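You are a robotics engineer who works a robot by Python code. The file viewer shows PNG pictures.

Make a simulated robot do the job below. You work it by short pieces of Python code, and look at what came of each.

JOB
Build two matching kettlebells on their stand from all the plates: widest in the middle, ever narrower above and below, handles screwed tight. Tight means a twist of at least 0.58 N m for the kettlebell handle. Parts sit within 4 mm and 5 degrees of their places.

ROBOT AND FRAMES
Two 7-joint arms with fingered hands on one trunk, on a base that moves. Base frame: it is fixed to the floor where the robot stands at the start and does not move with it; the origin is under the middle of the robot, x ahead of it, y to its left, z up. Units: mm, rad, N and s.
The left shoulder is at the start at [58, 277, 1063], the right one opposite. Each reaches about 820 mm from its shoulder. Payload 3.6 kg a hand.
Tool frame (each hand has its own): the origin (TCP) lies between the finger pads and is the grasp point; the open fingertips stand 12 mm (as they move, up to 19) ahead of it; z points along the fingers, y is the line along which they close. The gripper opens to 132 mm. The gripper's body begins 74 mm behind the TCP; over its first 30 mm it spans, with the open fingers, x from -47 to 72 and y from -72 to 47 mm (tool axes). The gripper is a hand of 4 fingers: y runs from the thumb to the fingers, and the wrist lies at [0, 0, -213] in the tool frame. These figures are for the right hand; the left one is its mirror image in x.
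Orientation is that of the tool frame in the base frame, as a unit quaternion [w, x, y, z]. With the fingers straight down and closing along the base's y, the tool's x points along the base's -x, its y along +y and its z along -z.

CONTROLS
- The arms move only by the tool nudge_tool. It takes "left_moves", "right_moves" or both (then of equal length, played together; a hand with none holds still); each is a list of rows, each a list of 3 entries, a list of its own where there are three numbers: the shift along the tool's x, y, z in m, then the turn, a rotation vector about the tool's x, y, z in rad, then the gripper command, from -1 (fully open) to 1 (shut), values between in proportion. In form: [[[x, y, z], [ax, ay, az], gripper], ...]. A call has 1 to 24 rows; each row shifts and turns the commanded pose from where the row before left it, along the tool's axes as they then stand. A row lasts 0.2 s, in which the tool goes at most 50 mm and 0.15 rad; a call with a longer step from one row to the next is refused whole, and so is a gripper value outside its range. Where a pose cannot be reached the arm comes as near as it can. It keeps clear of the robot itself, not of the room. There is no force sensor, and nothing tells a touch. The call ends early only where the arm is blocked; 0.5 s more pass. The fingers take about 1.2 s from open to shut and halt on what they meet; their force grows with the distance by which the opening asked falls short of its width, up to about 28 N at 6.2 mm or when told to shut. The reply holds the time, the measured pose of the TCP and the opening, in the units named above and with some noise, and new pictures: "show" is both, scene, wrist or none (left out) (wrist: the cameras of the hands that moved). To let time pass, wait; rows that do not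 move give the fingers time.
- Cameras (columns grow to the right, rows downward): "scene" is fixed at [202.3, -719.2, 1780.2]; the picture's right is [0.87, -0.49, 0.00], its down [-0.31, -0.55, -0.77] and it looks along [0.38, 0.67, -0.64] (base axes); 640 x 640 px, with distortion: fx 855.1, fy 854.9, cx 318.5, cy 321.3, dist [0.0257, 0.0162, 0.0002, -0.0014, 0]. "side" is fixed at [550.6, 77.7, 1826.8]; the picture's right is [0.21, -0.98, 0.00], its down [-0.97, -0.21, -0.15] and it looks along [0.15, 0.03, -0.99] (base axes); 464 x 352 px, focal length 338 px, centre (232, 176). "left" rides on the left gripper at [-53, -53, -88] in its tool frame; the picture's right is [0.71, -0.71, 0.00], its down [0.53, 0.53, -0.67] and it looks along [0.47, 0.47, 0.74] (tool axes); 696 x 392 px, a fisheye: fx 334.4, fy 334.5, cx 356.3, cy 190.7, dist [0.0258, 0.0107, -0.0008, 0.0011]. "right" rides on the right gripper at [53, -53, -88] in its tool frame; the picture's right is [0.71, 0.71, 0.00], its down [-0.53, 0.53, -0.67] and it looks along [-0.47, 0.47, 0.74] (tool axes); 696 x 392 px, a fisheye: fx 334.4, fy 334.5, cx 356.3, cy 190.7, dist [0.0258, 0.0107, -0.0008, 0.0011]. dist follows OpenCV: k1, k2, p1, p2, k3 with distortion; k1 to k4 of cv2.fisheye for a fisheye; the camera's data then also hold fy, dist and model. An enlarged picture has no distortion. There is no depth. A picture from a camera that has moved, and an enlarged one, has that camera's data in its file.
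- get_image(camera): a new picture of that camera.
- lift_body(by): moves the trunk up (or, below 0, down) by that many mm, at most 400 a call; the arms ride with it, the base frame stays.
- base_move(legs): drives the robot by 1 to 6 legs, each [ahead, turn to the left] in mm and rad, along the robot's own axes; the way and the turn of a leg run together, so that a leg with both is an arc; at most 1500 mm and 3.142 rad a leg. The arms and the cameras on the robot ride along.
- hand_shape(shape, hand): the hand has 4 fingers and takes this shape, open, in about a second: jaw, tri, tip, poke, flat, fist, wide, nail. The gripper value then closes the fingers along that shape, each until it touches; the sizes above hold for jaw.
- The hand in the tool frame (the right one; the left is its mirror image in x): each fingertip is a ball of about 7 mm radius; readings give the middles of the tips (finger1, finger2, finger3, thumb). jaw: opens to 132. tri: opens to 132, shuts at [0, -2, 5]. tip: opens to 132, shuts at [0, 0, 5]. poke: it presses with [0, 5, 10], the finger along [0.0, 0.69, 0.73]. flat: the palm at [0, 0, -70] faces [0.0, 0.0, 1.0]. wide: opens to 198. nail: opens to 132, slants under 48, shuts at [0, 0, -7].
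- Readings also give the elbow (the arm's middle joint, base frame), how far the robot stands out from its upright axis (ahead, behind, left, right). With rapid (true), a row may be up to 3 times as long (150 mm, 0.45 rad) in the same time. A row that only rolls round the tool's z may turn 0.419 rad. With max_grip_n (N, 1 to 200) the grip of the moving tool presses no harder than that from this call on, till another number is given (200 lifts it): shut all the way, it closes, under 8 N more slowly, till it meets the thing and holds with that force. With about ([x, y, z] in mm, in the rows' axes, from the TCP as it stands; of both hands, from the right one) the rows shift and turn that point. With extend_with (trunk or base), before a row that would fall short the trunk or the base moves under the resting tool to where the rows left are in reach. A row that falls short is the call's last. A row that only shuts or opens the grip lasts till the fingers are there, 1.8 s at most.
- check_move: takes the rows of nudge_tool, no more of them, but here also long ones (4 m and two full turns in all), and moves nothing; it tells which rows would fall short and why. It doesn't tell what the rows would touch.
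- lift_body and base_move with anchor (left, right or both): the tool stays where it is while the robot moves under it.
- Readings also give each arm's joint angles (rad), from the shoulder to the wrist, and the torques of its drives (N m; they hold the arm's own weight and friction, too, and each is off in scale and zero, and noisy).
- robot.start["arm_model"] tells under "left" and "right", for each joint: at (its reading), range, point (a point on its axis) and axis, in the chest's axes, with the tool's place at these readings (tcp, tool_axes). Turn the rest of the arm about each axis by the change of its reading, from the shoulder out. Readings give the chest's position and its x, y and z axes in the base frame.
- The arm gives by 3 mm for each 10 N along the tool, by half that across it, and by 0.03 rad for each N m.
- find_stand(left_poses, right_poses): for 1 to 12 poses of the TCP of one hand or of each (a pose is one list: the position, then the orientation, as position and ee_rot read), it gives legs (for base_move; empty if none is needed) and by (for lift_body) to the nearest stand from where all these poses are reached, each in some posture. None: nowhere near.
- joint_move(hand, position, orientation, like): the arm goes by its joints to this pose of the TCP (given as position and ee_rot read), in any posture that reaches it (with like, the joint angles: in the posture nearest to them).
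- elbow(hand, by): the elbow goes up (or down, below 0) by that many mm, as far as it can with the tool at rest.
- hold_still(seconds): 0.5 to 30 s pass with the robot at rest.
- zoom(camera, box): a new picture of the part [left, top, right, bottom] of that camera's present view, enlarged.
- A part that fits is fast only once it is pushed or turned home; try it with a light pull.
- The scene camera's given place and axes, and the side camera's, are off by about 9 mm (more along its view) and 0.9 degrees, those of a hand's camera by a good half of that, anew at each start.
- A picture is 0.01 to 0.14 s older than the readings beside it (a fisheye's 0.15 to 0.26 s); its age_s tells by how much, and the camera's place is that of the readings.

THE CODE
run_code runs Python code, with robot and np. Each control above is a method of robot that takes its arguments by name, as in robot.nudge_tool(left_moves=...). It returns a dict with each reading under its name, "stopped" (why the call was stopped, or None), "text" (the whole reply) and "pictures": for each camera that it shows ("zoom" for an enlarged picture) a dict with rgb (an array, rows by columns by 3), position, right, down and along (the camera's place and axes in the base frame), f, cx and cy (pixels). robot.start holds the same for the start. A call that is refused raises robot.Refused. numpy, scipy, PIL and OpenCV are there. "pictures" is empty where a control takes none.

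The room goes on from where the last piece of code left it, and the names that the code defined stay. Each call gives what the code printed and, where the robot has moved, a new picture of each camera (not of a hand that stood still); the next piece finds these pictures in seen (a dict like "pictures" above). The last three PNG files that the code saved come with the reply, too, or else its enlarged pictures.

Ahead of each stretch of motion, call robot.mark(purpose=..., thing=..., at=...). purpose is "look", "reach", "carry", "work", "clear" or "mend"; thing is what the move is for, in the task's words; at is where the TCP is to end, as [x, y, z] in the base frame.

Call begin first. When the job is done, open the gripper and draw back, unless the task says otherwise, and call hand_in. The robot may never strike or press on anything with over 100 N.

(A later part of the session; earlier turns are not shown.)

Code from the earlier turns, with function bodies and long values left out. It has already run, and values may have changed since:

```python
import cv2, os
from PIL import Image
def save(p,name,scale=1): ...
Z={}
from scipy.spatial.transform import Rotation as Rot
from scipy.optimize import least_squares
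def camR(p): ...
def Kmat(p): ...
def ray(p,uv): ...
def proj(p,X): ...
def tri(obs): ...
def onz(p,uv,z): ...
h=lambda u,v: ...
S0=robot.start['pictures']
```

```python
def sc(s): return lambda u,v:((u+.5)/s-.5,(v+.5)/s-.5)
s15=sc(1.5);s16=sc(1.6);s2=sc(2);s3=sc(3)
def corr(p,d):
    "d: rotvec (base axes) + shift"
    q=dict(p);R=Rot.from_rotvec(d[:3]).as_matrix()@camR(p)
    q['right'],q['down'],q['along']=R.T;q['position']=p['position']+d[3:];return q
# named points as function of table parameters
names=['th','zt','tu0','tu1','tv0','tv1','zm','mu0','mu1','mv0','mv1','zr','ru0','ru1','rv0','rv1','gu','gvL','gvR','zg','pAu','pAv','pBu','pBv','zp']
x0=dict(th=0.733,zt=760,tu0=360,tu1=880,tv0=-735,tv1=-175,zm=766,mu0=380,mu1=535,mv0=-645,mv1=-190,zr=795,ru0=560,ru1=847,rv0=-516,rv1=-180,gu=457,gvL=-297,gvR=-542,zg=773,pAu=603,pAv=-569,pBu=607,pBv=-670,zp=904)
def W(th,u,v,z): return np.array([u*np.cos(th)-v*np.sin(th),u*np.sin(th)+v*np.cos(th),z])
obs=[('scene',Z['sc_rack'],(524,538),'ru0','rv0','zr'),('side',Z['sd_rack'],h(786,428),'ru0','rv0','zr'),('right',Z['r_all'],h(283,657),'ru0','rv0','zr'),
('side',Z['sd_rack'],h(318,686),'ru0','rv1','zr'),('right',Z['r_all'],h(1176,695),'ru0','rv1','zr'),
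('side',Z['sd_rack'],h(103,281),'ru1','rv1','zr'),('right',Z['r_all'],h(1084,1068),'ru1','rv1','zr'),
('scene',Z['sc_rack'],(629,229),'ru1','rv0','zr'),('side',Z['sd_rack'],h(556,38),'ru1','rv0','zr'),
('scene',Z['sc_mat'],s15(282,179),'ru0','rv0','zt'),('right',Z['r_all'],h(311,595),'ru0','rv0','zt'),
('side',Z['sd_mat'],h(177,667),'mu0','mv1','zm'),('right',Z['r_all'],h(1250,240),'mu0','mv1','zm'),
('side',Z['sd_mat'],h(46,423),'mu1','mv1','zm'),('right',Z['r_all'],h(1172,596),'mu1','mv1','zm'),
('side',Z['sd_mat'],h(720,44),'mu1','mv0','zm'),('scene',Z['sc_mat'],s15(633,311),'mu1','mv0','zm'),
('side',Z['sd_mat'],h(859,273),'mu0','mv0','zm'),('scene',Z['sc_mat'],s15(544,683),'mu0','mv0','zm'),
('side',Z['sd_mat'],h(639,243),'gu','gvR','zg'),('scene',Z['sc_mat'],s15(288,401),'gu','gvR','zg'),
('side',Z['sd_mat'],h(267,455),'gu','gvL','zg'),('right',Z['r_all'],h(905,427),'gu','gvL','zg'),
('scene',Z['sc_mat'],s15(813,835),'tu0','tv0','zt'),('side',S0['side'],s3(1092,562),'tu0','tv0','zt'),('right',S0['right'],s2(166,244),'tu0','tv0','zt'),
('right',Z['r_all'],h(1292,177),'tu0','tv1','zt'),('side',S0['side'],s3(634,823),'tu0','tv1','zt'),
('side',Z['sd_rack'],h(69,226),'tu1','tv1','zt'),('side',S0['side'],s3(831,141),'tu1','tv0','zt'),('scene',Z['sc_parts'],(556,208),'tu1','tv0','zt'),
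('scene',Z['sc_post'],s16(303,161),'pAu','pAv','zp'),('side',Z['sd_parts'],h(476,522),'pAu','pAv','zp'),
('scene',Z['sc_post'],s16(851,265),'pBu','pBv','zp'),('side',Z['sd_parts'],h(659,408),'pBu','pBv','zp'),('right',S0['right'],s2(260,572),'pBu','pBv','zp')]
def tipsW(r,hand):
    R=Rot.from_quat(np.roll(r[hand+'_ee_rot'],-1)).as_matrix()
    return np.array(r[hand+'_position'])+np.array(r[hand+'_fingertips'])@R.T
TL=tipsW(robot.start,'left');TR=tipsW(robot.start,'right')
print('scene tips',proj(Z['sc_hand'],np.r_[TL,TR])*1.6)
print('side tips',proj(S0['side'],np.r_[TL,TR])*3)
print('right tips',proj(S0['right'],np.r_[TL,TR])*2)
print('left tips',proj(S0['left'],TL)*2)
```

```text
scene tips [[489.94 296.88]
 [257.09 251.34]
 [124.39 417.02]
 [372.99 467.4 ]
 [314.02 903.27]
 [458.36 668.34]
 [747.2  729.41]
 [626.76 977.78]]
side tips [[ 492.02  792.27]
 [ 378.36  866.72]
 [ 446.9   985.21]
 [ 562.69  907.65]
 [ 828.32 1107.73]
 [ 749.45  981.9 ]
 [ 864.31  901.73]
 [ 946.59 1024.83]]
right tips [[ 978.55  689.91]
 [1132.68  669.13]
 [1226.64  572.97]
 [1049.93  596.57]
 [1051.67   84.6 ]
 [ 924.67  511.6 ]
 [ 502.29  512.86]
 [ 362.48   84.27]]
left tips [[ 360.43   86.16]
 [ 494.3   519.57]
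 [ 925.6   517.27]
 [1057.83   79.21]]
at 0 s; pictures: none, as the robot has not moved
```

```python
anch=[('scene',Z['sc_hand'],s16(319,874),TR[0]),('scene',Z['sc_hand'],s16(637,947),TR[3]),('scene',Z['sc_hand'],s16(125,394),TL[2]),
('side',S0['side'],s3(498,790),TL[0]),('side',S0['side'],s3(381,866),TL[1]),('side',S0['side'],s3(571,908),TL[3]),
('side',S0['side'],s3(877,897),TR[2]),('side',S0['side'],s3(758,980),TR[1]),('side',S0['side'],s3(962,1025),TR[3]),
('right',S0['right'],s2(1120,672),TL[1]),('right',S0['right'],s2(1212,578),TL[2])]
cams=['scene','side','right']; F0={'scene':855.,'side':338.,'right':334.}
def res(x):
    P=dict(zip(names,x));D={c:x[len(names)+6*i:len(names)+6*i+6] for i,c in enumerate(cams)}
    r=[]
    for c,p,uv,a,b,z in obs: r+=list((proj(corr(p,D[c]),W(P['th'],P[a],P[b],P[z]))-uv)*F0[c]/p['f']/0.6)
    for c,p,uv,X in anch: r+=list((proj(corr(p,D[c]),X)-uv)*F0[c]/p['f']/1.2)
    for c in cams:
        s=0.55 if c=='right' else 1
        r+=list(D[c][:3]/(0.009*s))+list(D[c][3:]/(6*s))
    return np.array(r)
sol=least_squares(res,np.r_[[x0[n] for n in names],np.zeros(18)],loss='soft_l1',x_scale='jac')
P=dict(zip(names,sol.x));D={c:sol.x[len(names)+6*i:len(names)+6*i+6] for i,c in enumerate(cams)}
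print({k:round(float(v),3 if k=='th' else 1) for k,v in P.items()});print({c:(np.degrees(d[:3]),d[3:]) for c,d in D.items()});print(res(sol.x).round(1))
TH=P['th']
def T(X):
    X=np.array(X,float);c,s=np.cos(TH),np.sin(TH);return np.stack([X[...,0]*c+X[...,1]*s,-X[...,0]*s+X[...,1]*c,X[...,2]],-1)
def B(X):
    X=np.array(X,float);c,s=np.cos(TH),np.sin(TH);return np.stack([X[...,0]*c-X[...,1]*s,X[...,0]*s+X[...,1]*c,X[...,2]],-1)
cs=corr(S0['side'],D['side']);cr=corr(S0['right'],D['right']);cl=S0['left']
for n,uv in dict(corner=(305,612),cfloor=(430,848),wall1=(945,650),wall2=(1170,1010),baseFL=(577,838),baseFR=(838,925),pedal=(510,728)).items(): print(n,T(onz(cs,s3(*uv),0)),onz(cs,s3(*uv),0),onz(cs,s3(*uv),80))
for n,uv in dict(legR=(465,48),legL=(740,55),cfront=(1012,35),pedal=(857,155),baseFL=(885,35)).items(): print(n,T(onz(cr,s2(*uv),0)))
print('counter front floor',T(onz(cl,s2(770,128),0)))
print('counter top back',tri([(cl,s2(82,548)),(corr(S0['scene'],D['scene']),(44,226))]))
for z in (900,920,950): print(z,T(onz(cs,s3(0,665),z)),T(onz(cs,s3(75,830),z)))
d=T(ray(cs,s3(1360,828)));o=T(cs['position']);print('white thing on wall',o+d*(-745-o[1])/d[1]);d=T(ray(cs,s3(1303,862)));print([o+d*(v-o[1])/d[1] for v in(-740,-720,-700,-680)])
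```

```text
{'th': 0.721, 'zt': 739.6, 'tu0': 365.3, 'tu1': 917.5, 'tv0': -728.0, 'tv1': -171.4, 'zm': 748.3, 'mu0': 384.4, 'mu1': 541.9, 'mv0': -638.6, 'mv1': -181.8, 'zr': 773.0, 'ru0': 568.6, 'ru1': 860.5, 'rv0': -506.7, 'rv1': -177.8, 'gu': 463.3, 'gvL': -284.6, 'gvR': -535.0, 'zg': 751.1, 'pAu': 613.0, 'pAv': -561.4, 'pBu': 618.7, 'pBv': -664.1, 'zp': 880.9}
{'scene': (array([-0.3 ,  0.24, -0.34]), array([-5.31,  0.04, -2.44])), 'side': (array([ 0.04,  0.31, -0.06]), array([-0.06,  4.25, -7.92])), 'right': (array([0.06, 0.12, 0.2 ]), array([-6.04,  0.44,  1.22]))}
[-1.  -0.9 -0.6 -1.  -0.3 -0.   0.7 -0.4  0.3 -0.6 -0.  -0.2  0.2  0.1  0.6  0.5 -0.1 -0.1  0.2 -0.2  0.  -1.8 -0.1  0.   0.2  1.  -0.2  0.1 -0.5 -0.  -0.2
  0.1  0.3  0.1  0.1  0.2 -0.4  0.5  0.  -0.  -0.1  0.3 -0.2  0.  -0.1  0.3  0.4 -0.8  0.4  0.4  0.5  1.1  0.2 -0.5  1.8  1.6 -0.1 -0.4 -0.   0.8  0.2 -0.1
 -0.   0.2 -0.1 -0.2 -0.3  0.1 -0.4 -0.3 -0.6  0.   0.5  0.3 -0.6  0.1  0.  -0.3  0.2  0.   0.9 -0.2 -0.2 -0.5 -0.6  0.9  0.3  0.3 -1.1 -0.2  0.2  0.2  0.2
 -0.1 -0.6  0.5 -0.7 -0.9  0.  -0.4  0.1  0.6 -0.1 -0.   0.7 -1.3  0.2  0.4  0.7 -1.8  0.1  0.4]
corner [912.87 257.74   0.  ] [515.33 796.37   0.  ] [516.88 764.94  80.  ]
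cfloor [439.   249.44   0.  ] [164.96 477.21   0.  ] [181.92 459.83  80.  ]
wall1 [ 292.32 -706.51    0.  ] [ 686.06 -337.53    0.  ] [ 680.1  -319.08   80.  ]
wall2 [-412.42 -722.83    0.  ] [ 167.61 -815.16    0.  ] [ 184.45 -775.7    80.  ]
baseFL [328.71  19.15   0.  ] [234.2  231.45   0.  ] [248.12 224.87  80.  ]
baseFR [ -17.92 -302.44    0.  ] [ 186.26 -238.96    0.  ] [ 202.28 -224.84   80.  ]
pedal [551.79  32.84   0.  ] [392.69 389.04   0.  ] [399.63 375.53  80.  ]
legR [ 405.9  -693.38    0.  ]
legL [ 410.58 -218.84    0.  ]
cfront [307.78 250.42   0.  ]
pedal [576.84  10.99   0.  ]
baseFL [347.8   22.14   0.  ]
counter front floor [292.59 249.72   0.  ]
counter top back (array([ 432.27,  508.87, 1000.86]), [42.9, 42.9])
900 [784.46 241.07 900.  ] [619.82 241.7  900.  ]
920 [777.56 229.25 920.  ] [616.51 229.87 920.  ]
950 [767.21 211.52 950.  ] [611.54 212.12 950.  ]
white thing on wall [  65.85 -745.    895.1 ]
[array([   8.74, -740.  ,  762.1 ]), array([  29.69, -720.  ,  810.36]), array([  50.64, -700.  ,  858.61]), array([  71.59, -680.  ,  906.87])]
at 0 s; pictures: none, as the robot has not moved
```

```python
def C(k):
    c={'sc':'scene','sd':'side','r_':'right'}[k[:2]];return corr(Z[k],D[c])
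# slot front edges (left/right ends) in side zoom & right zoom
zr=P['zr']
print('front slots from right cam')
for a,b in [((333,700),(376,702)),((440,688),(485,689)),((552,692),(595,693)),((663,712),(706,713)),((774,700),(816,701)),((879,719),(922,720)),((986,724),(1029,725)),((1094,713),(1138,714))]:
    A=T(onz(C('r_all'),h(*a),zr));Bb=T(onz(C('r_all'),h(*b),zr));print((A+Bb)/2,Bb[1]-A[1])
print('back slots from side cam')
for a in [(258,454),(336,425),(403,372),(477,332),(553,302),(622,253)]: print(T(onz(C('sd_rack'),h(*a),zr)))
print('front slots from side cam')
for a in [(336,656),(391,607),(448,574),(514,557),(567,511),(630,489),(689,457),(738,415)]: print(T(onz(C('sd_rack'),h(*a),zr)))
# holes in scene zoom sc_p1 (on right face)
def onv(p,uv,v):
    d=T(ray(p,uv));o=T(p['position']);return o+d*(v-o[1])/d[1]
def circ(c,r,ax,n=90):
    ax=np.array(ax,float);ax/=np.linalg.norm(ax);a=np.cross(ax,[0.3,0.5,0.81]);a/=np.linalg.norm(a);b=np.cross(ax,a)
    t=np.linspace(0,2*np.pi,n,endpoint=False);return np.array(c)+r*(np.outer(np.cos(t),a)+np.outer(np.sin(t),b))
def overlay(p,curves,name,s=2,gamma=1,col=(0,255,255),crop=None):
    im=(255*(p['rgb']/255.)**gamma).astype(np.uint8)
    im=cv2.resize(im,None,fx=s,fy=s,interpolation=cv2.INTER_CUBIC)
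    for c in curves:
        uv=(proj(p,np.atleast_2d(c))+.5)*s-.5
        for q in uv:
            if np.all(np.abs(q)<5000): cv2.circle(im,(int(round(q[0]*16)),int(round(q[1]*16))),14,col,-1,cv2.LINE_AA,4)
    if crop: im=im[int(crop[1]*s):int(crop[3]*s),int(crop[0]*s):int(crop[2]*s)]
    Image.fromarray(im).save(name)
Z['sc_h']=robot.zoom(camera='scene',box=[440,295,575,430])['pictures']['zoom']
Z['sd_h']=robot.zoom(camera='side',box=[228,52,312,126])['pictures']['zoom']
g=lambda p,ga:(255*(p['rgb']/255.)**ga).astype(np.uint8)
save(g(Z['sc_h'],.6),'a.png',1.6);save(g(Z['sd_h'],.6),'b.png',2.5)
```

```text
front slots from right cam
[ 592.33 -485.38  773.  ] 15.835006436921958
[ 582.47 -443.91  773.  ] 16.60050691501965
[ 582.21 -402.97  773.  ] 15.943198333300472
[ 591.4  -362.29  773.  ] 16.20332749698224
[ 581.69 -320.49  773.  ] 15.739166779696973
[ 590.47 -280.5   773.  ] 16.36601683337466
[ 590.93 -239.56  773.  ] 16.465072093778303
[ 581.76 -199.    773.  ] 16.762069673375066
back slots from side cam
[ 713.78 -211.42  773.  ]
[ 706.08 -262.51  773.  ]
[ 715.21 -315.17  773.  ]
[ 714.91 -368.1   773.  ]
[ 708.32 -419.31  773.  ]
[ 714.66 -473.05  773.  ]
front slots from side cam
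[ 579.32 -194.48  773.  ]
[ 589.18 -238.2   773.  ]
[ 589.81 -278.58  773.  ]
[ 579.03 -319.21  773.  ]
[ 587.94 -361.8   773.  ]
[ 580.73 -402.68  773.  ]
[ 580.2  -444.69  773.  ]
[ 588.21 -484.66  773.  ]
at 0 s; pictures: a.png, b.png
```

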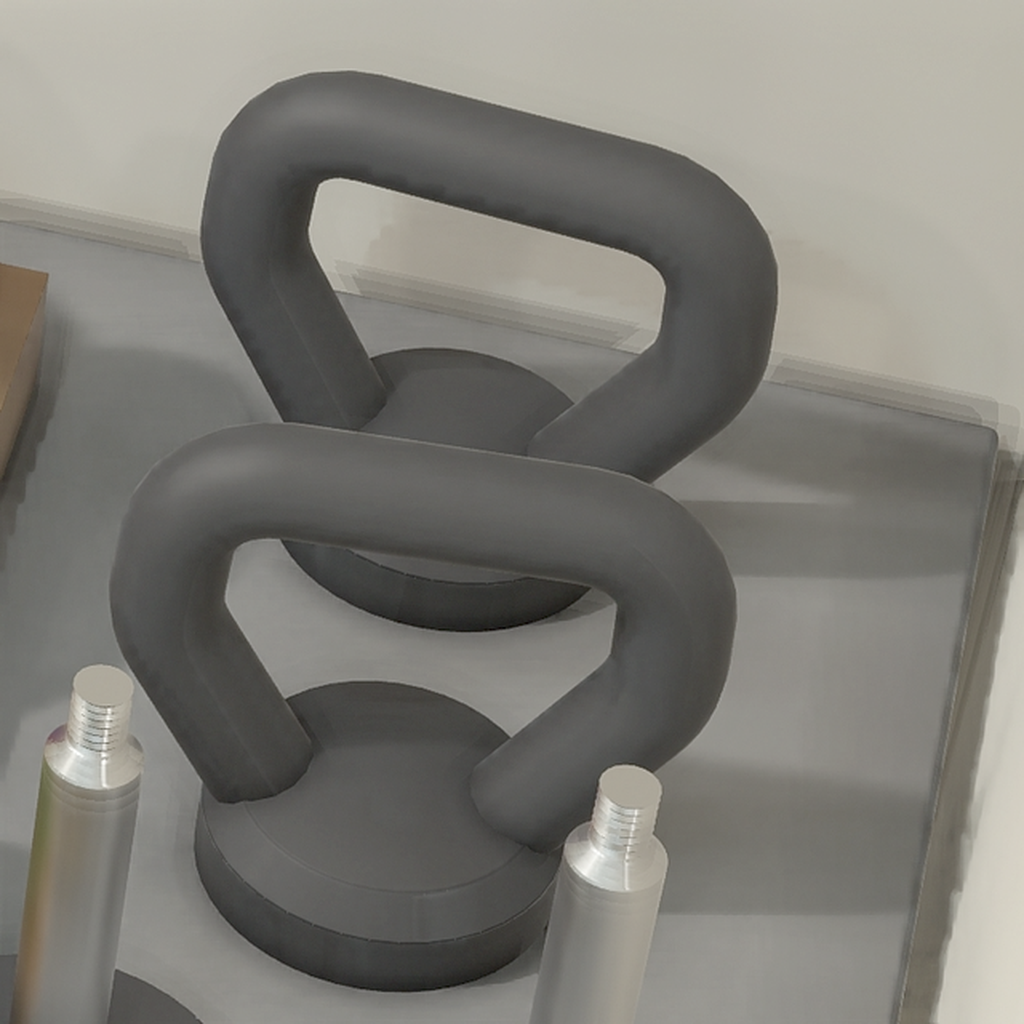

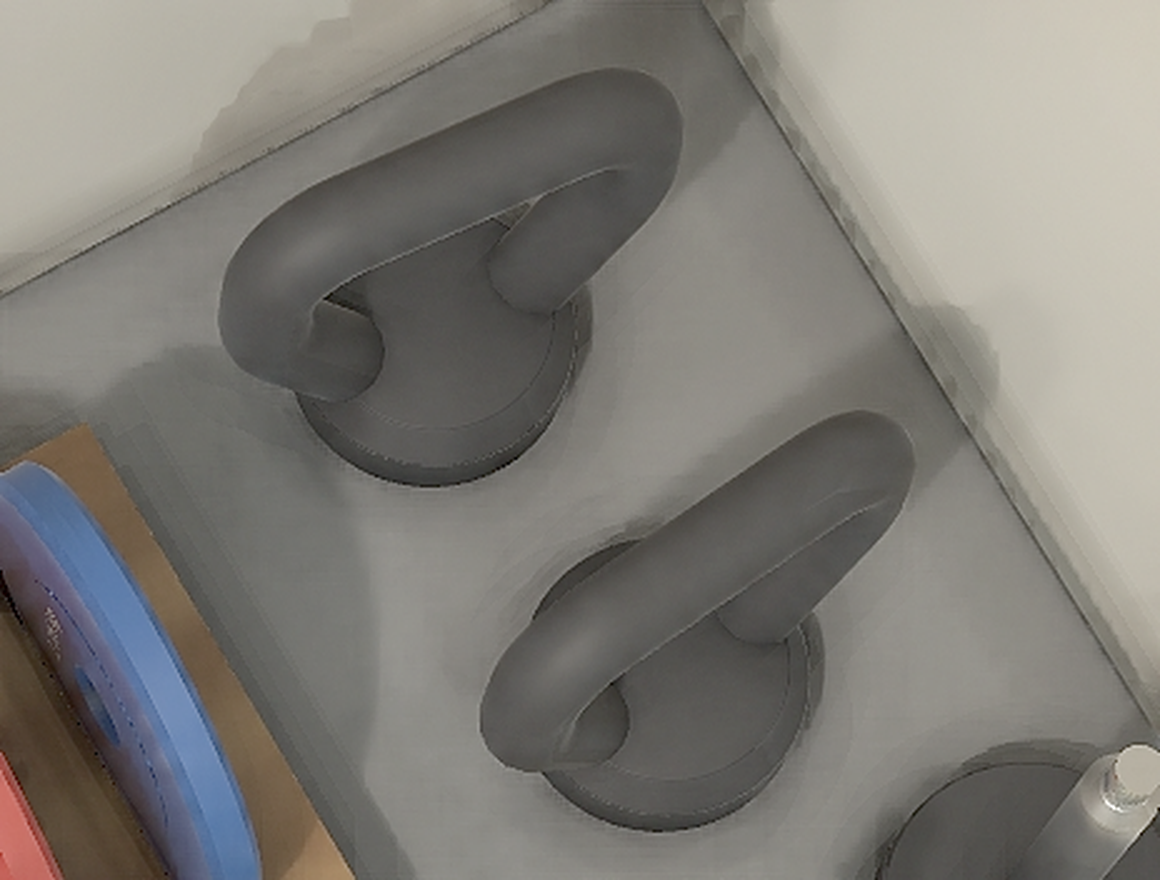

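```python
from scipy.ndimage import map_coordinates, gaussian_filter
from scipy.spatial import ConvexHull
def colmask(rgb,col):
    r,g_,b=[rgb[...,i].astype(float) for i in range(3)];s=r+g_+b+20
    if col=='G': m=(g_-np.maximum(r,b))/s/0.05
    if col=='B': m=(b-np.maximum(r,g_)*0.95)/s/0.05
    if col=='R': m=(r-1.9*g_)/s/0.08+0.3
    if col=='Y': m=np.minimum((g_-2.2*b)/s/0.08,(g_-0.68*r)/s/0.025);m=np.minimum(m,(r-0.9*g_)/s/0.02)
    return np.clip(m-0.3,0,1)
def plate_pts(c,ax,R,t=13.,ch=2.,n=72):
    ax=np.array(ax,float);ax=ax/np.linalg.norm(ax)
    return np.vstack([circ(c+ax*s*(t/2-ch),R,ax,n) for s in(-1,1)]+[circ(c+ax*s*t/2,R-ch,ax,n) for s in(-1,1)])
def hull(uv): return uv[ConvexHull(uv).vertices]
def sdist(poly,q):
    e=np.roll(poly,-1,0)-poly;n=np.c_[e[:,1],-e[:,0]];n/=np.linalg.norm(n,axis=1,keepdims=True)+1e-12
    return (q@n.T-(poly*n).sum(1)).max(1)
def sil_edges(m,poly,w,step=4,thr=0.12):
    e=np.roll(poly,-1,0)-poly;L=np.linalg.norm(e,axis=1);cs_=np.r_[0,np.cumsum(L)]
    s=np.arange(0,cs_[-1],step);i=np.searchsorted(cs_,s,'right')-1
    p=poly[i]+e[i]*((s-cs_[i])/L[i])[:,None];n=np.c_[e[i,1],-e[i,0]]/L[i][:,None]
    o=np.arange(-w,w+.01,.5);q=p[:,None]+n[:,None]*o[None,:,None]
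    v=map_coordinates(m,[q[...,1],q[...,0]],order=1,mode='nearest');gr=-(v[:,2:]-v[:,:-2])
    j=gr.argmax(1);ok=(gr.max(1)>thr)&(j>0)&(j<gr.shape[1]-1)
    return q[np.arange(len(p)),j+1][ok]
RAD=dict(G=48.,Y=57.,B=66.,R=74.)
rack=[('Y',633,-199),('G',633,-239.8),('G',633,-280.6),('Y',633,-321.3),('G',633,-362),('Y',633,-403),('Y',633,-443.8),('G',633,-484.6),
('B',778,-212),('R',778,-263),('B',778,-315),('B',778,-368),('R',778,-420),('B',778,-473)]
views=[C('sc_rack'),C('sd_rack'),C('r_all')]
fit=[]
for col,u,v in rack:
    x=np.array([u,v,745+RAD[col],RAD[col],0.])
    ms=[gaussian_filter(colmask(p['rgb'],col),0.8) for p in views]
    def polys(x): 
        pts=B(plate_pts(x[:3],[0,1,x[4]],x[3]));return [hull(proj(p,pts)) for p in views]
    for w in (10,6,3):
        E=[sil_edges(m,pl,w*p['f']/1400) for m,pl,p in zip(ms,polys(x),views)]
        def rs(x): return np.concatenate([sdist(pl,e)*1000/p['f'] for pl,e,p in zip(polys(x),E,views) if len(e)])
        x=least_squares(rs,x,loss='cauchy',f_scale=0.7,diff_step=None,x_scale=[1,1,1,1,.02]).x
    fit.append(x);print(col,x[:4],round(np.degrees(x[4]),1),[len(e) for e in E],np.median(np.abs(rs(x))).round(2))
cur=[B(circ(x[:3]+np.array([0,s*4.5,s*4.5*x[4]]),x[3],[0,1,x[4]])) for x in fit for s in(-1,1)]
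overlay(views[0],cur,'a.png',1.8);overlay(views[2],cur,'b.png',1.8)
```

```text
Y [ 635.4  -198.35  802.92   52.68] 1.6 [81, 28, 50] 0.33
G [ 634.8  -239.13  794.37   45.65] 0.1 [68, 31, 37] 0.32
G [ 635.39 -279.65  793.15   45.5 ] -1.2 [57, 40, 18] 0.37
Y [ 634.57 -321.73  800.96   54.18] -0.8 [82, 45, 24] 0.33
G [ 632.8  -361.95  797.05   44.72] 0.5 [49, 29, 32] 0.27
Y [ 633.72 -403.59  804.22   53.28] -0.2 [75, 34, 51] 0.34
Y [ 633.49 -444.1   804.55   53.25] 0.3 [79, 40, 2] 0.43
G [ 634.24 -483.96  795.37   46.08] 1.5 [87, 26, 23] 0.28
B [ 777.21 -210.65  812.09   60.44] 1.7 [66, 20, 23] 0.2
R [ 777.78 -261.47  817.53   68.44] 0.9 [79, 53, 31] 0.44
B [ 773.37 -315.62  816.62   59.85] 1.3 [86, 47, 22] 0.34
B [ 774.26 -367.6   812.36   61.99] 0.2 [54, 51, 42] 0.26
R [ 772.11 -419.3   822.25   67.77] 1.0 [68, 39, 17] 0.45
B [ 772.34 -470.18  816.73   60.31] 1.8 [97, 30, 1] 0.4
at 0 s; pictures: a.png, b.png
```

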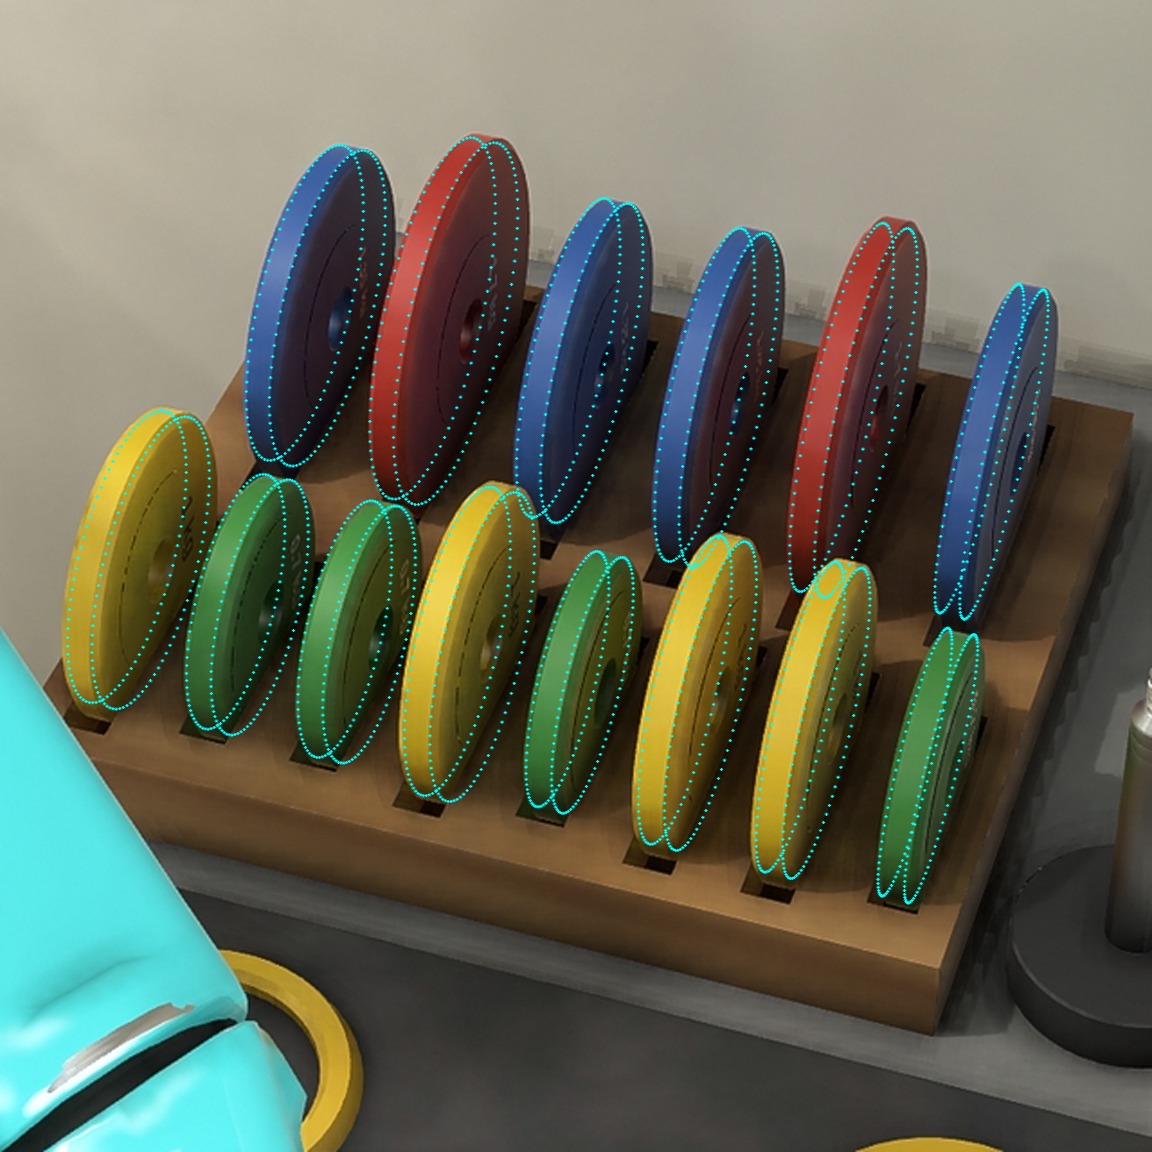

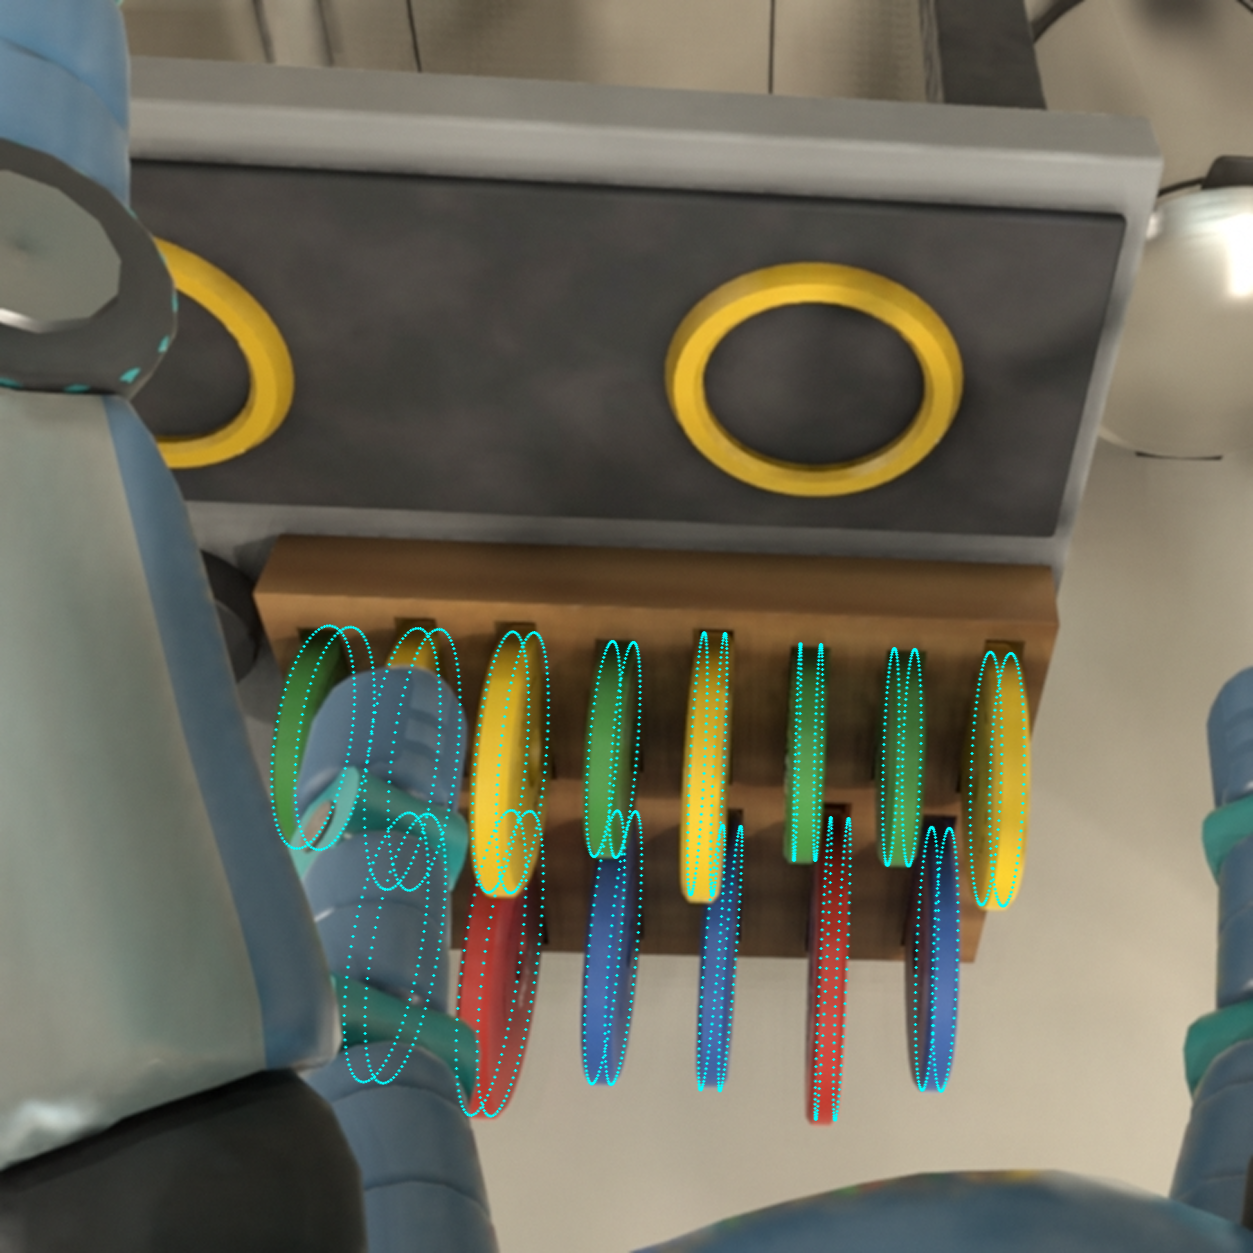

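```python
def fitcirc(obs,x0,fixed={}):
    "horizontal circle (u,v,z,r) from rim pixels; obs=[(cam,pts)]"
    def full(y):
        x=np.array(x0,float);free=[i for i in range(4) if i not in fixed];x[free]=y
        for i,v in fixed.items(): x[i]=v
        return x
    def rs(y):
        x=full(y);return np.concatenate([np.linalg.norm(T(onz(p,np.array(q),x[2])).reshape(-1,3)[:,:2]-x[:2],axis=1)-x[3] for p,q in obs])
    s=least_squares(rs,[x0[i] for i in range(4) if i not in fixed]);return full(s.x),np.abs(s.fun).max().round(1)
L16=lambda l:[s16(*q) for q in l];L25=lambda l:[sc(2.5)(*q) for q in l];L2=lambda l:[s2(*q) for q in l];L15=lambda l:[s15(*q) for q in l]
pA={0:P['pAu'],1:P['pAv']};pB={0:P['pBu'],1:P['pBv']}
cp=C('sc_post')
print('B disc top',fitcirc([(cp,L16([(557,670),(600,580),(730,541),(880,585),(968,720),(900,825),(790,850),(640,800)]))],[618,-664,760,40],pB))
print('B disc bottom',fitcirc([(cp,L16([(544,745),(600,852),(700,907),(790,918),(900,888),(950,830)]))],[618,-664,740,40],pB))
print('A disc top',fitcirc([(cp,L16([(48,575),(90,485),(210,441),(380,490),(447,610),(380,708),(260,740),(110,685)]))],[613,-561,760,40],pA))
print('A disc bottom',fitcirc([(cp,L16([(38,650),(90,745),(180,797),(260,807),(370,780),(425,725)]))],[613,-561,740,40],pA))
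print('B shoulder',fitcirc([(cp,L16([(783,335),(797,363),(835,376),(872,366),(889,342),(800,308)]))],[618,-664,860,10],pB))
print('B top',fitcirc([(cp,L16([(819,264),(851,287),(883,267),(851,243)]))],[618,-664,880,6],pB))
print('B thread bottom',fitcirc([(cp,L16([(811,315),(822,333),(843,338),(865,332),(875,319)]))],[618,-664,866,6],pB))
ch_=C('sc_h');cd=C('sd_h')
print('H1 bottom',fitcirc([(ch_,L16([(196,850),(230,922),(300,972),(400,991),(500,968),(540,935)])),(cd,L25([(548,778),(600,818),(660,831),(740,812),(800,755),(825,675)]))],[720,-620,740,35],{2:740}))
print('H2 bottom',fitcirc([(ch_,L16([(287,550),(340,600),(400,624),(470,631),(540,618),(585,597)])),(cd,L25([(300,408),(350,465),(430,487),(510,465),(570,400),(592,325)]))],[850,-620,740,35],{2:740}))
print('ring outer',fitcirc([(C('sc_mat'),L15([(122,400),(150,480),(220,530),(300,544),(400,515),(453,425)]))],[463,-535,746,55],{2:746}))
print('ring inner top',fitcirc([(C('sc_mat'),L15([(164,390),(190,457),(290,501),(380,472),(412,410)]))],[463,-535,752,42],{2:752}))
print('ring inner bottom',fitcirc([(C('sc_mat'),L15([(172,375),(210,322),(280,305),(360,330),(405,380)]))],[463,-535,746,42],{2:746}))
```

```text
B disc top (array([ 618.66, -664.09,  761.9 ,   40.28]), np.float64(0.7))
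B disc bottom (array([ 618.66, -664.09,  741.91,   41.11]), np.float64(1.3))
A disc top (array([ 612.96, -561.36,  762.06,   40.07]), np.float64(0.7))
A disc bottom (array([ 612.96, -561.36,  741.46,   40.37]), np.float64(0.5))
B shoulder (array([ 618.66, -664.09,  861.24,    9.77]), np.float64(0.6))
B top (array([ 618.66, -664.09,  881.09,    5.92]), np.float64(0.2))
B thread bottom (array([ 618.66, -664.09,  867.93,    6.17]), np.float64(0.8))
H1 bottom (array([ 725.78, -615.15,  740.  ,   41.25]), np.float64(5.2))
H2 bottom (array([ 845.49, -609.58,  740.  ,   42.37]), np.float64(4.4))
ring outer (array([ 465.26, -534.24,  746.  ,   56.12]), np.float64(0.4))
ring inner top (array([ 464.01, -534.53,  752.  ,   41.82]), np.float64(0.3))
ring inner bottom (array([ 468.05, -534.38,  746.  ,   40.93]), np.float64(0.6))
at 0 s; pictures: none, as the robot has not moved
```

```python
H1s=L16([(196,850),(230,922),(300,972),(400,991),(500,968),(540,935)]);H2s=L16([(287,550),(340,600),(400,624),(470,631),(540,618),(585,597)])
print(fitcirc([(ch_,H1s)],[720,-620,741,35],{2:741}),fitcirc([(cd,L25([(548,778),(600,818),(660,831),(740,812),(800,755),(825,675)]))],[720,-620,741,35],{2:741}))
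print(fitcirc([(ch_,H2s)],[850,-620,741,35],{2:741}),fitcirc([(cd,L25([(300,408),(350,465),(430,487),(510,465),(570,400),(592,325)]))],[850,-620,741,35],{2:741}))
print('postB by this side zoom',T(onz(cd,sc(2.5)(1139,770),881)))
print({k:v for k,v in Z['sd_h'].items() if k in('f','cx','cy')},Z['sd_h']['rgb'].shape)
print('H1 cyl top',fitcirc([(ch_,L16([(203,810),(240,882),(320,931),(400,942),(490,920),(545,875)]))],[720,-620,755,38],{3:38}))
print('H1 cap top',fitcirc([(ch_,L16([(245,815),(300,870),(400,891),(480,875),(525,848)]))],[720,-620,765,32],{3:32}))
def Q(R): q=Rot.from_matrix(R).as_quat();return list(np.roll(q,1))
Rz=lambda a:Rot.from_euler('z',a).as_matrix()
Rdown=np.diag([-1.,1,-1])
for u,v,z in [(845,-610,845),(725,-615,845),(618,-664,840)]:
    for yaw in (-np.pi/4,3*np.pi/4):
        r=robot.find_stand(right_poses=[list(B([u,v,z]))+Q(Rz(TH+yaw)@Rdown)]);print(r['text'])
```

```text
(array([ 724.33, -613.37,  741.  ,   39.57]), np.float64(0.4)) (array([ 727.97, -617.59,  741.  ,   44.63]), np.float64(0.6))
(array([ 842.56, -607.5 ,  741.  ,   40.16]), np.float64(0.6)) (array([ 846.1 , -611.44,  741.  ,   44.2 ]), np.float64(1.2))
postB by this side zoom [ 617.14 -664.68  881.  ]
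{'f': 1607.2, 'cx': 51.2, 'cy': 589.8} (352, 464, 3)
H1 cyl top (array([ 719.35, -611.98,  759.27,   38.  ]), np.float64(0.9))
H1 cap top (array([ 657.78, -615.53,  829.95,   32.  ]), np.float64(1.0))
legs: [[0.0, -0.644], [375.0, 0.0], [0.0, 2.215]]
by: 0.0
legs: [[0.0, -0.644], [375.0, 0.0], [0.0, 2.215]]
by: 0.0
legs: [[0.0, -0.464], [335.4, 0.0], [0.0, 1.511]]
by: 0.0
legs: [[0.0, -0.464], [335.4, 0.0], [0.0, 1.511]]
by: 0.0
legs: [[0.0, -0.464], [167.7, 0.0], [0.0, 1.511]]
by: 0.0
legs: [[0.0, -0.464], [167.7, 0.0], [0.0, 1.511]]
by: 0.0
at 0 s; pictures: scene, side
```

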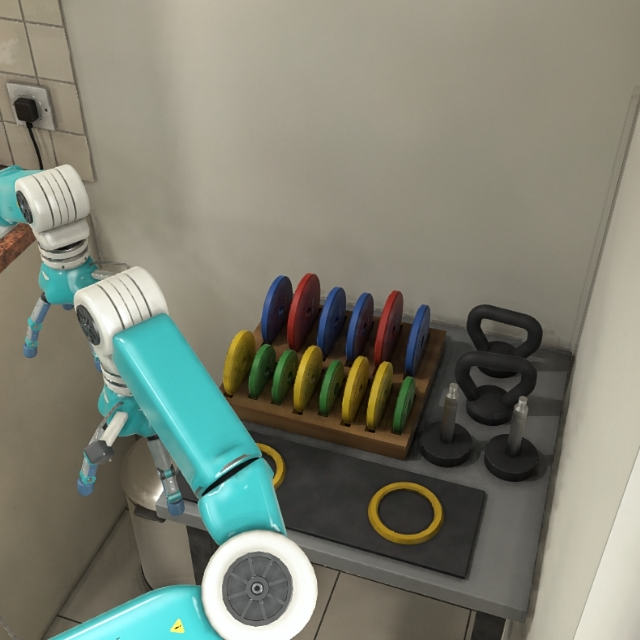

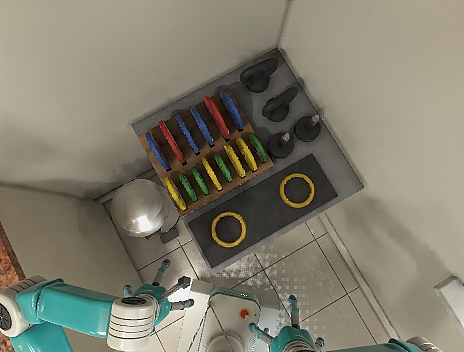

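```python
for z in (850,750,600):
  for x in (620,660,700,740,780,820):
    r=robot.find_stand(right_poses=[[x,-277,z]+Q(Rdown)]);print(z,x,r.get('legs'),r.get('by'))
AM=robot.start['arm_model']
def fk(hand,q,ch=None):
    m=AM[hand];R=np.eye(3);t=np.zeros(3);pts=[];axs=[]
    for i in range(7):
        p=R@np.array(m['point'][i])+t;a=R@np.array(m['axis'][i]);a/=np.linalg.norm(a);pts.append(p);axs.append(a)
        Ri=Rot.from_rotvec(a*(q[i]-m['at'][i])).as_matrix();R=Ri@R;t=Ri@(t-p)+p
    tcp=R@np.array(m['tcp'])+t;A=np.array(m['tool_axes']).T;u_,s_,v_=np.linalg.svd(A);Rt=R@(u_@v_)
    pts=np.array(pts);axs=np.array(axs)
    if ch is not None:
        cp_,cR=ch;tcp=cp_+cR@tcp;Rt=cR@Rt;pts=cp_+pts@cR.T;axs=axs@cR.T
    return tcp,Rt,pts,axs
def chest(r): 
    A=np.array(r['chest axes']).T;u_,s_,v_=np.linalg.svd(A);return np.array(r['chest position']),u_@v_
print(fk('right',robot.start['right_joint angles'],chest(robot.start))[:3])
print(fk('right',np.zeros(7)))
```

```text
850 620 [[75.0, 0.0]] 0.0
850 660 [[150.0, 0.0]] 0.0
850 700 [[150.0, 0.0]] -100.0
850 740 [[150.0, 0.0], [0.0, 0.262]] 0.0
850 780 [[150.0, 0.0], [0.0, 0.524]] 0.0
850 820 [[0.0, -0.464], [167.7, 0.0], [0.0, 0.988]] 0.0
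750 620 [[75.0, 0.0]] -100.0
750 660 [[150.0, 0.0]] 0.0
750 700 [[150.0, 0.0]] -100.0
750 740 [[150.0, 0.0], [0.0, 0.262]] 0.0
750 780 [[150.0, 0.0], [0.0, 0.262]] -100.0
750 820 [[150.0, 0.0], [0.0, 0.524]] -100.0
600 620 [[75.0, 0.0]] -200.0
600 660 [[75.0, 0.0]] -200.0
600 700 [[150.0, 0.0]] -200.0
600 740 [[150.0, 0.0]] -300.0
600 780 [[150.0, 0.0], [0.0, 0.262]] -200.0
600 820 [[150.0, 0.0], [0.0, 0.262]] -300.0
(array([ 345.4 ,  -77.23, 1055.26]), array([[-1.,  0.,  0.],
       [ 0.,  1.,  0.],
       [-0.,  0., -1.]]), array([[  36.55, -214.4 , 1048.01],
       [  58.05, -275.5 , 1068.78],
       [ 146.79, -300.67, 1084.63],
       [ 358.32, -334.62, 1136.24],
       [ 372.9 , -252.24, 1184.69],
       [ 345.23,  -77.31, 1268.21],
       [ 345.25,  -77.29, 1213.14]]))
(array([  19.83, -282.61, -811.57]), array([[-0.,  1.,  0.],
       [ 1.,  0., -0.],
       [-0.,  0., -1.]]), array([[  18.9 , -214.6 ,    1.4 ],
       [  18.98, -282.62,    1.4 ],
       [  19.06, -282.61,  -92.19],
       [  48.4 , -282.58, -310.59],
       [  19.37, -282.62, -402.81],
       [  19.62, -282.7 , -598.62],
       [  19.68, -282.66, -653.69]]), array([[-0.  , -0.96,  0.3 ],
       [-1.  ,  0.  , -0.  ],
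       [ 0.  ,  0.  , -1.  ],
       [-0.  , -1.  ,  0.  ],
       [ 0.  , -0.  , -1.  ],
       [ 0.  , -1.  ,  0.  ],
       [ 0.  , -0.  , -1.  ]]))
at 0 s; pictures: scene, side
```

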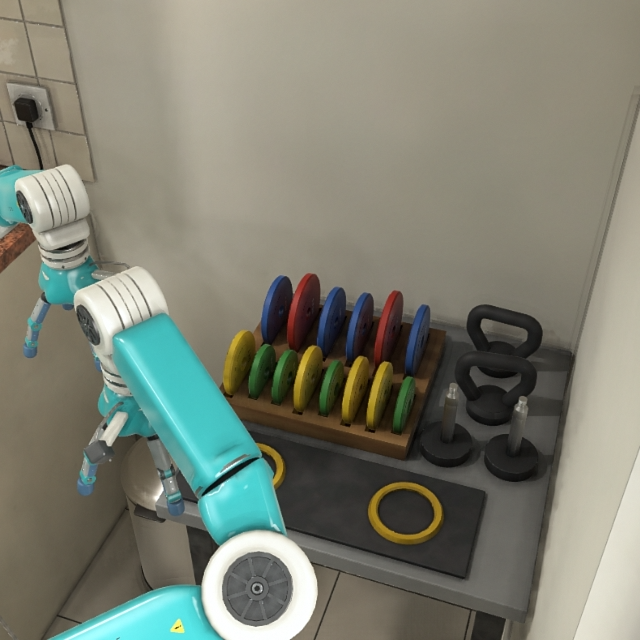

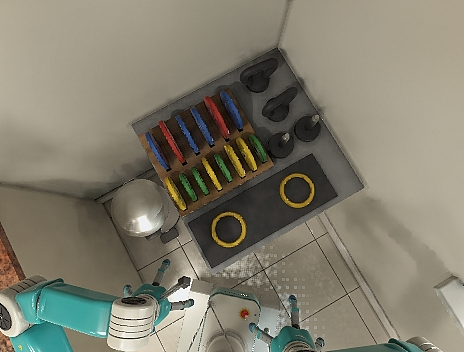

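```python
from scipy.spatial.transform import Slerp
RT=Rz(TH)
M45=np.array([[1,-1,0],[1,1,0],[0,0,2**.5]]).T/2**.5   # columns c,s,z in tool axes (right hand)
def ori(z,c):
    "tool orientation in TABLE frame from finger direction z and camera side c (right hand)"
    z=np.array(z,float);z/=np.linalg.norm(z);c=np.array(c,float);c-=z*(c@z);c/=np.linalg.norm(c)
    return np.c_[c,np.cross(z,c),z]@M45.T
def pose(r,hand='right'): return np.array(r[hand+'_position'],float),Rot.from_quat(np.roll(r[hand+'_ee_rot'],-1)).as_matrix()
def rows_to(p0,R0,way,step=45,ang=0.14):
    "way: list of (p,R,g[,step]) in base frame; returns rows"
    rows=[];p,R=p0.copy(),R0.copy()
    for w in way:
        p1,R1,g1=w[:3];st=w[3] if len(w)>3 else step
        rv=Rot.from_matrix(R.T@R1).as_rotvec();n=int(max(1,np.ceil(np.linalg.norm(p1-p)/st-1e-6),np.ceil(np.linalg.norm(rv)/ang-1e-6)))
        dp=(p1-p)/n;dR=Rot.from_rotvec(rv/n).as_matrix()
        for i in range(n):
            rows.append([list(map(float,R.T@dp/1000)),list(map(float,rv/n)),float(g1)]);p=p+dp;R=R@dR
    return rows
def hyp(stand,p,R):
    "table-frame pose -> where it would lie if the robot (now at origin) stood at stand=(u,v,heading rel. table)"
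    Rs=Rz(stand[2]);return Rs.T@(np.array(p,float)-[stand[0],stand[1],0]),Rs.T@R
p0,R0=pose(robot.start)
st=(70,-160,0.15)
a=np.radians(35);zp=np.array([np.sin(a),0,-np.cos(a)])
way=[hyp(st,[600,-484,900],ori(zp,[0,-1,0]))+(0,),hyp(st,[441,-535,900],ori([1,0,0],[0,0,1]))+(0,),hyp(st,[441,-535,800],ori([1,0,0],[0,0,1]))+(0,)]
r=robot.check_move(right_moves=rows_to(p0,R0,way,step=1000,ang=3));print(r)
```

```text
{'stopped': None, 'text': 'right hand would fall short: row 2, 3 (row 2: joint 4 at its end (1 is at the shoulder); short by 119.0 mm and 1.274 rad; another posture of the arm reaches the last pose; with extend_with the robot looks for a place from which the rows are in reach)\nright fingertips at the last pose, as now bent (base frame): [[308.0, -477.0, 852.0], [308.0, -477.0, 750.0], [323.0, -376.0, 750.0], [323.0, -375.0, 853.0]]', 'right hand would fall short': 'row 2, 3 (row 2: joint 4 at its end (1 is at the shoulder); short by 119.0 mm and 1.274 rad; another posture of the arm reaches the last pose; with extend_with the robot looks for a place from which the rows are in reach)', 'right fingertips at the last pose, as now bent (base frame)': [[308.0, -477.0, 852.0], [308.0, -477.0, 750.0], [323.0, -376.0, 750.0], [323.0, -375.0, 853.0]], 'pictures': {}}
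at 0 s; pictures: scene, side
```

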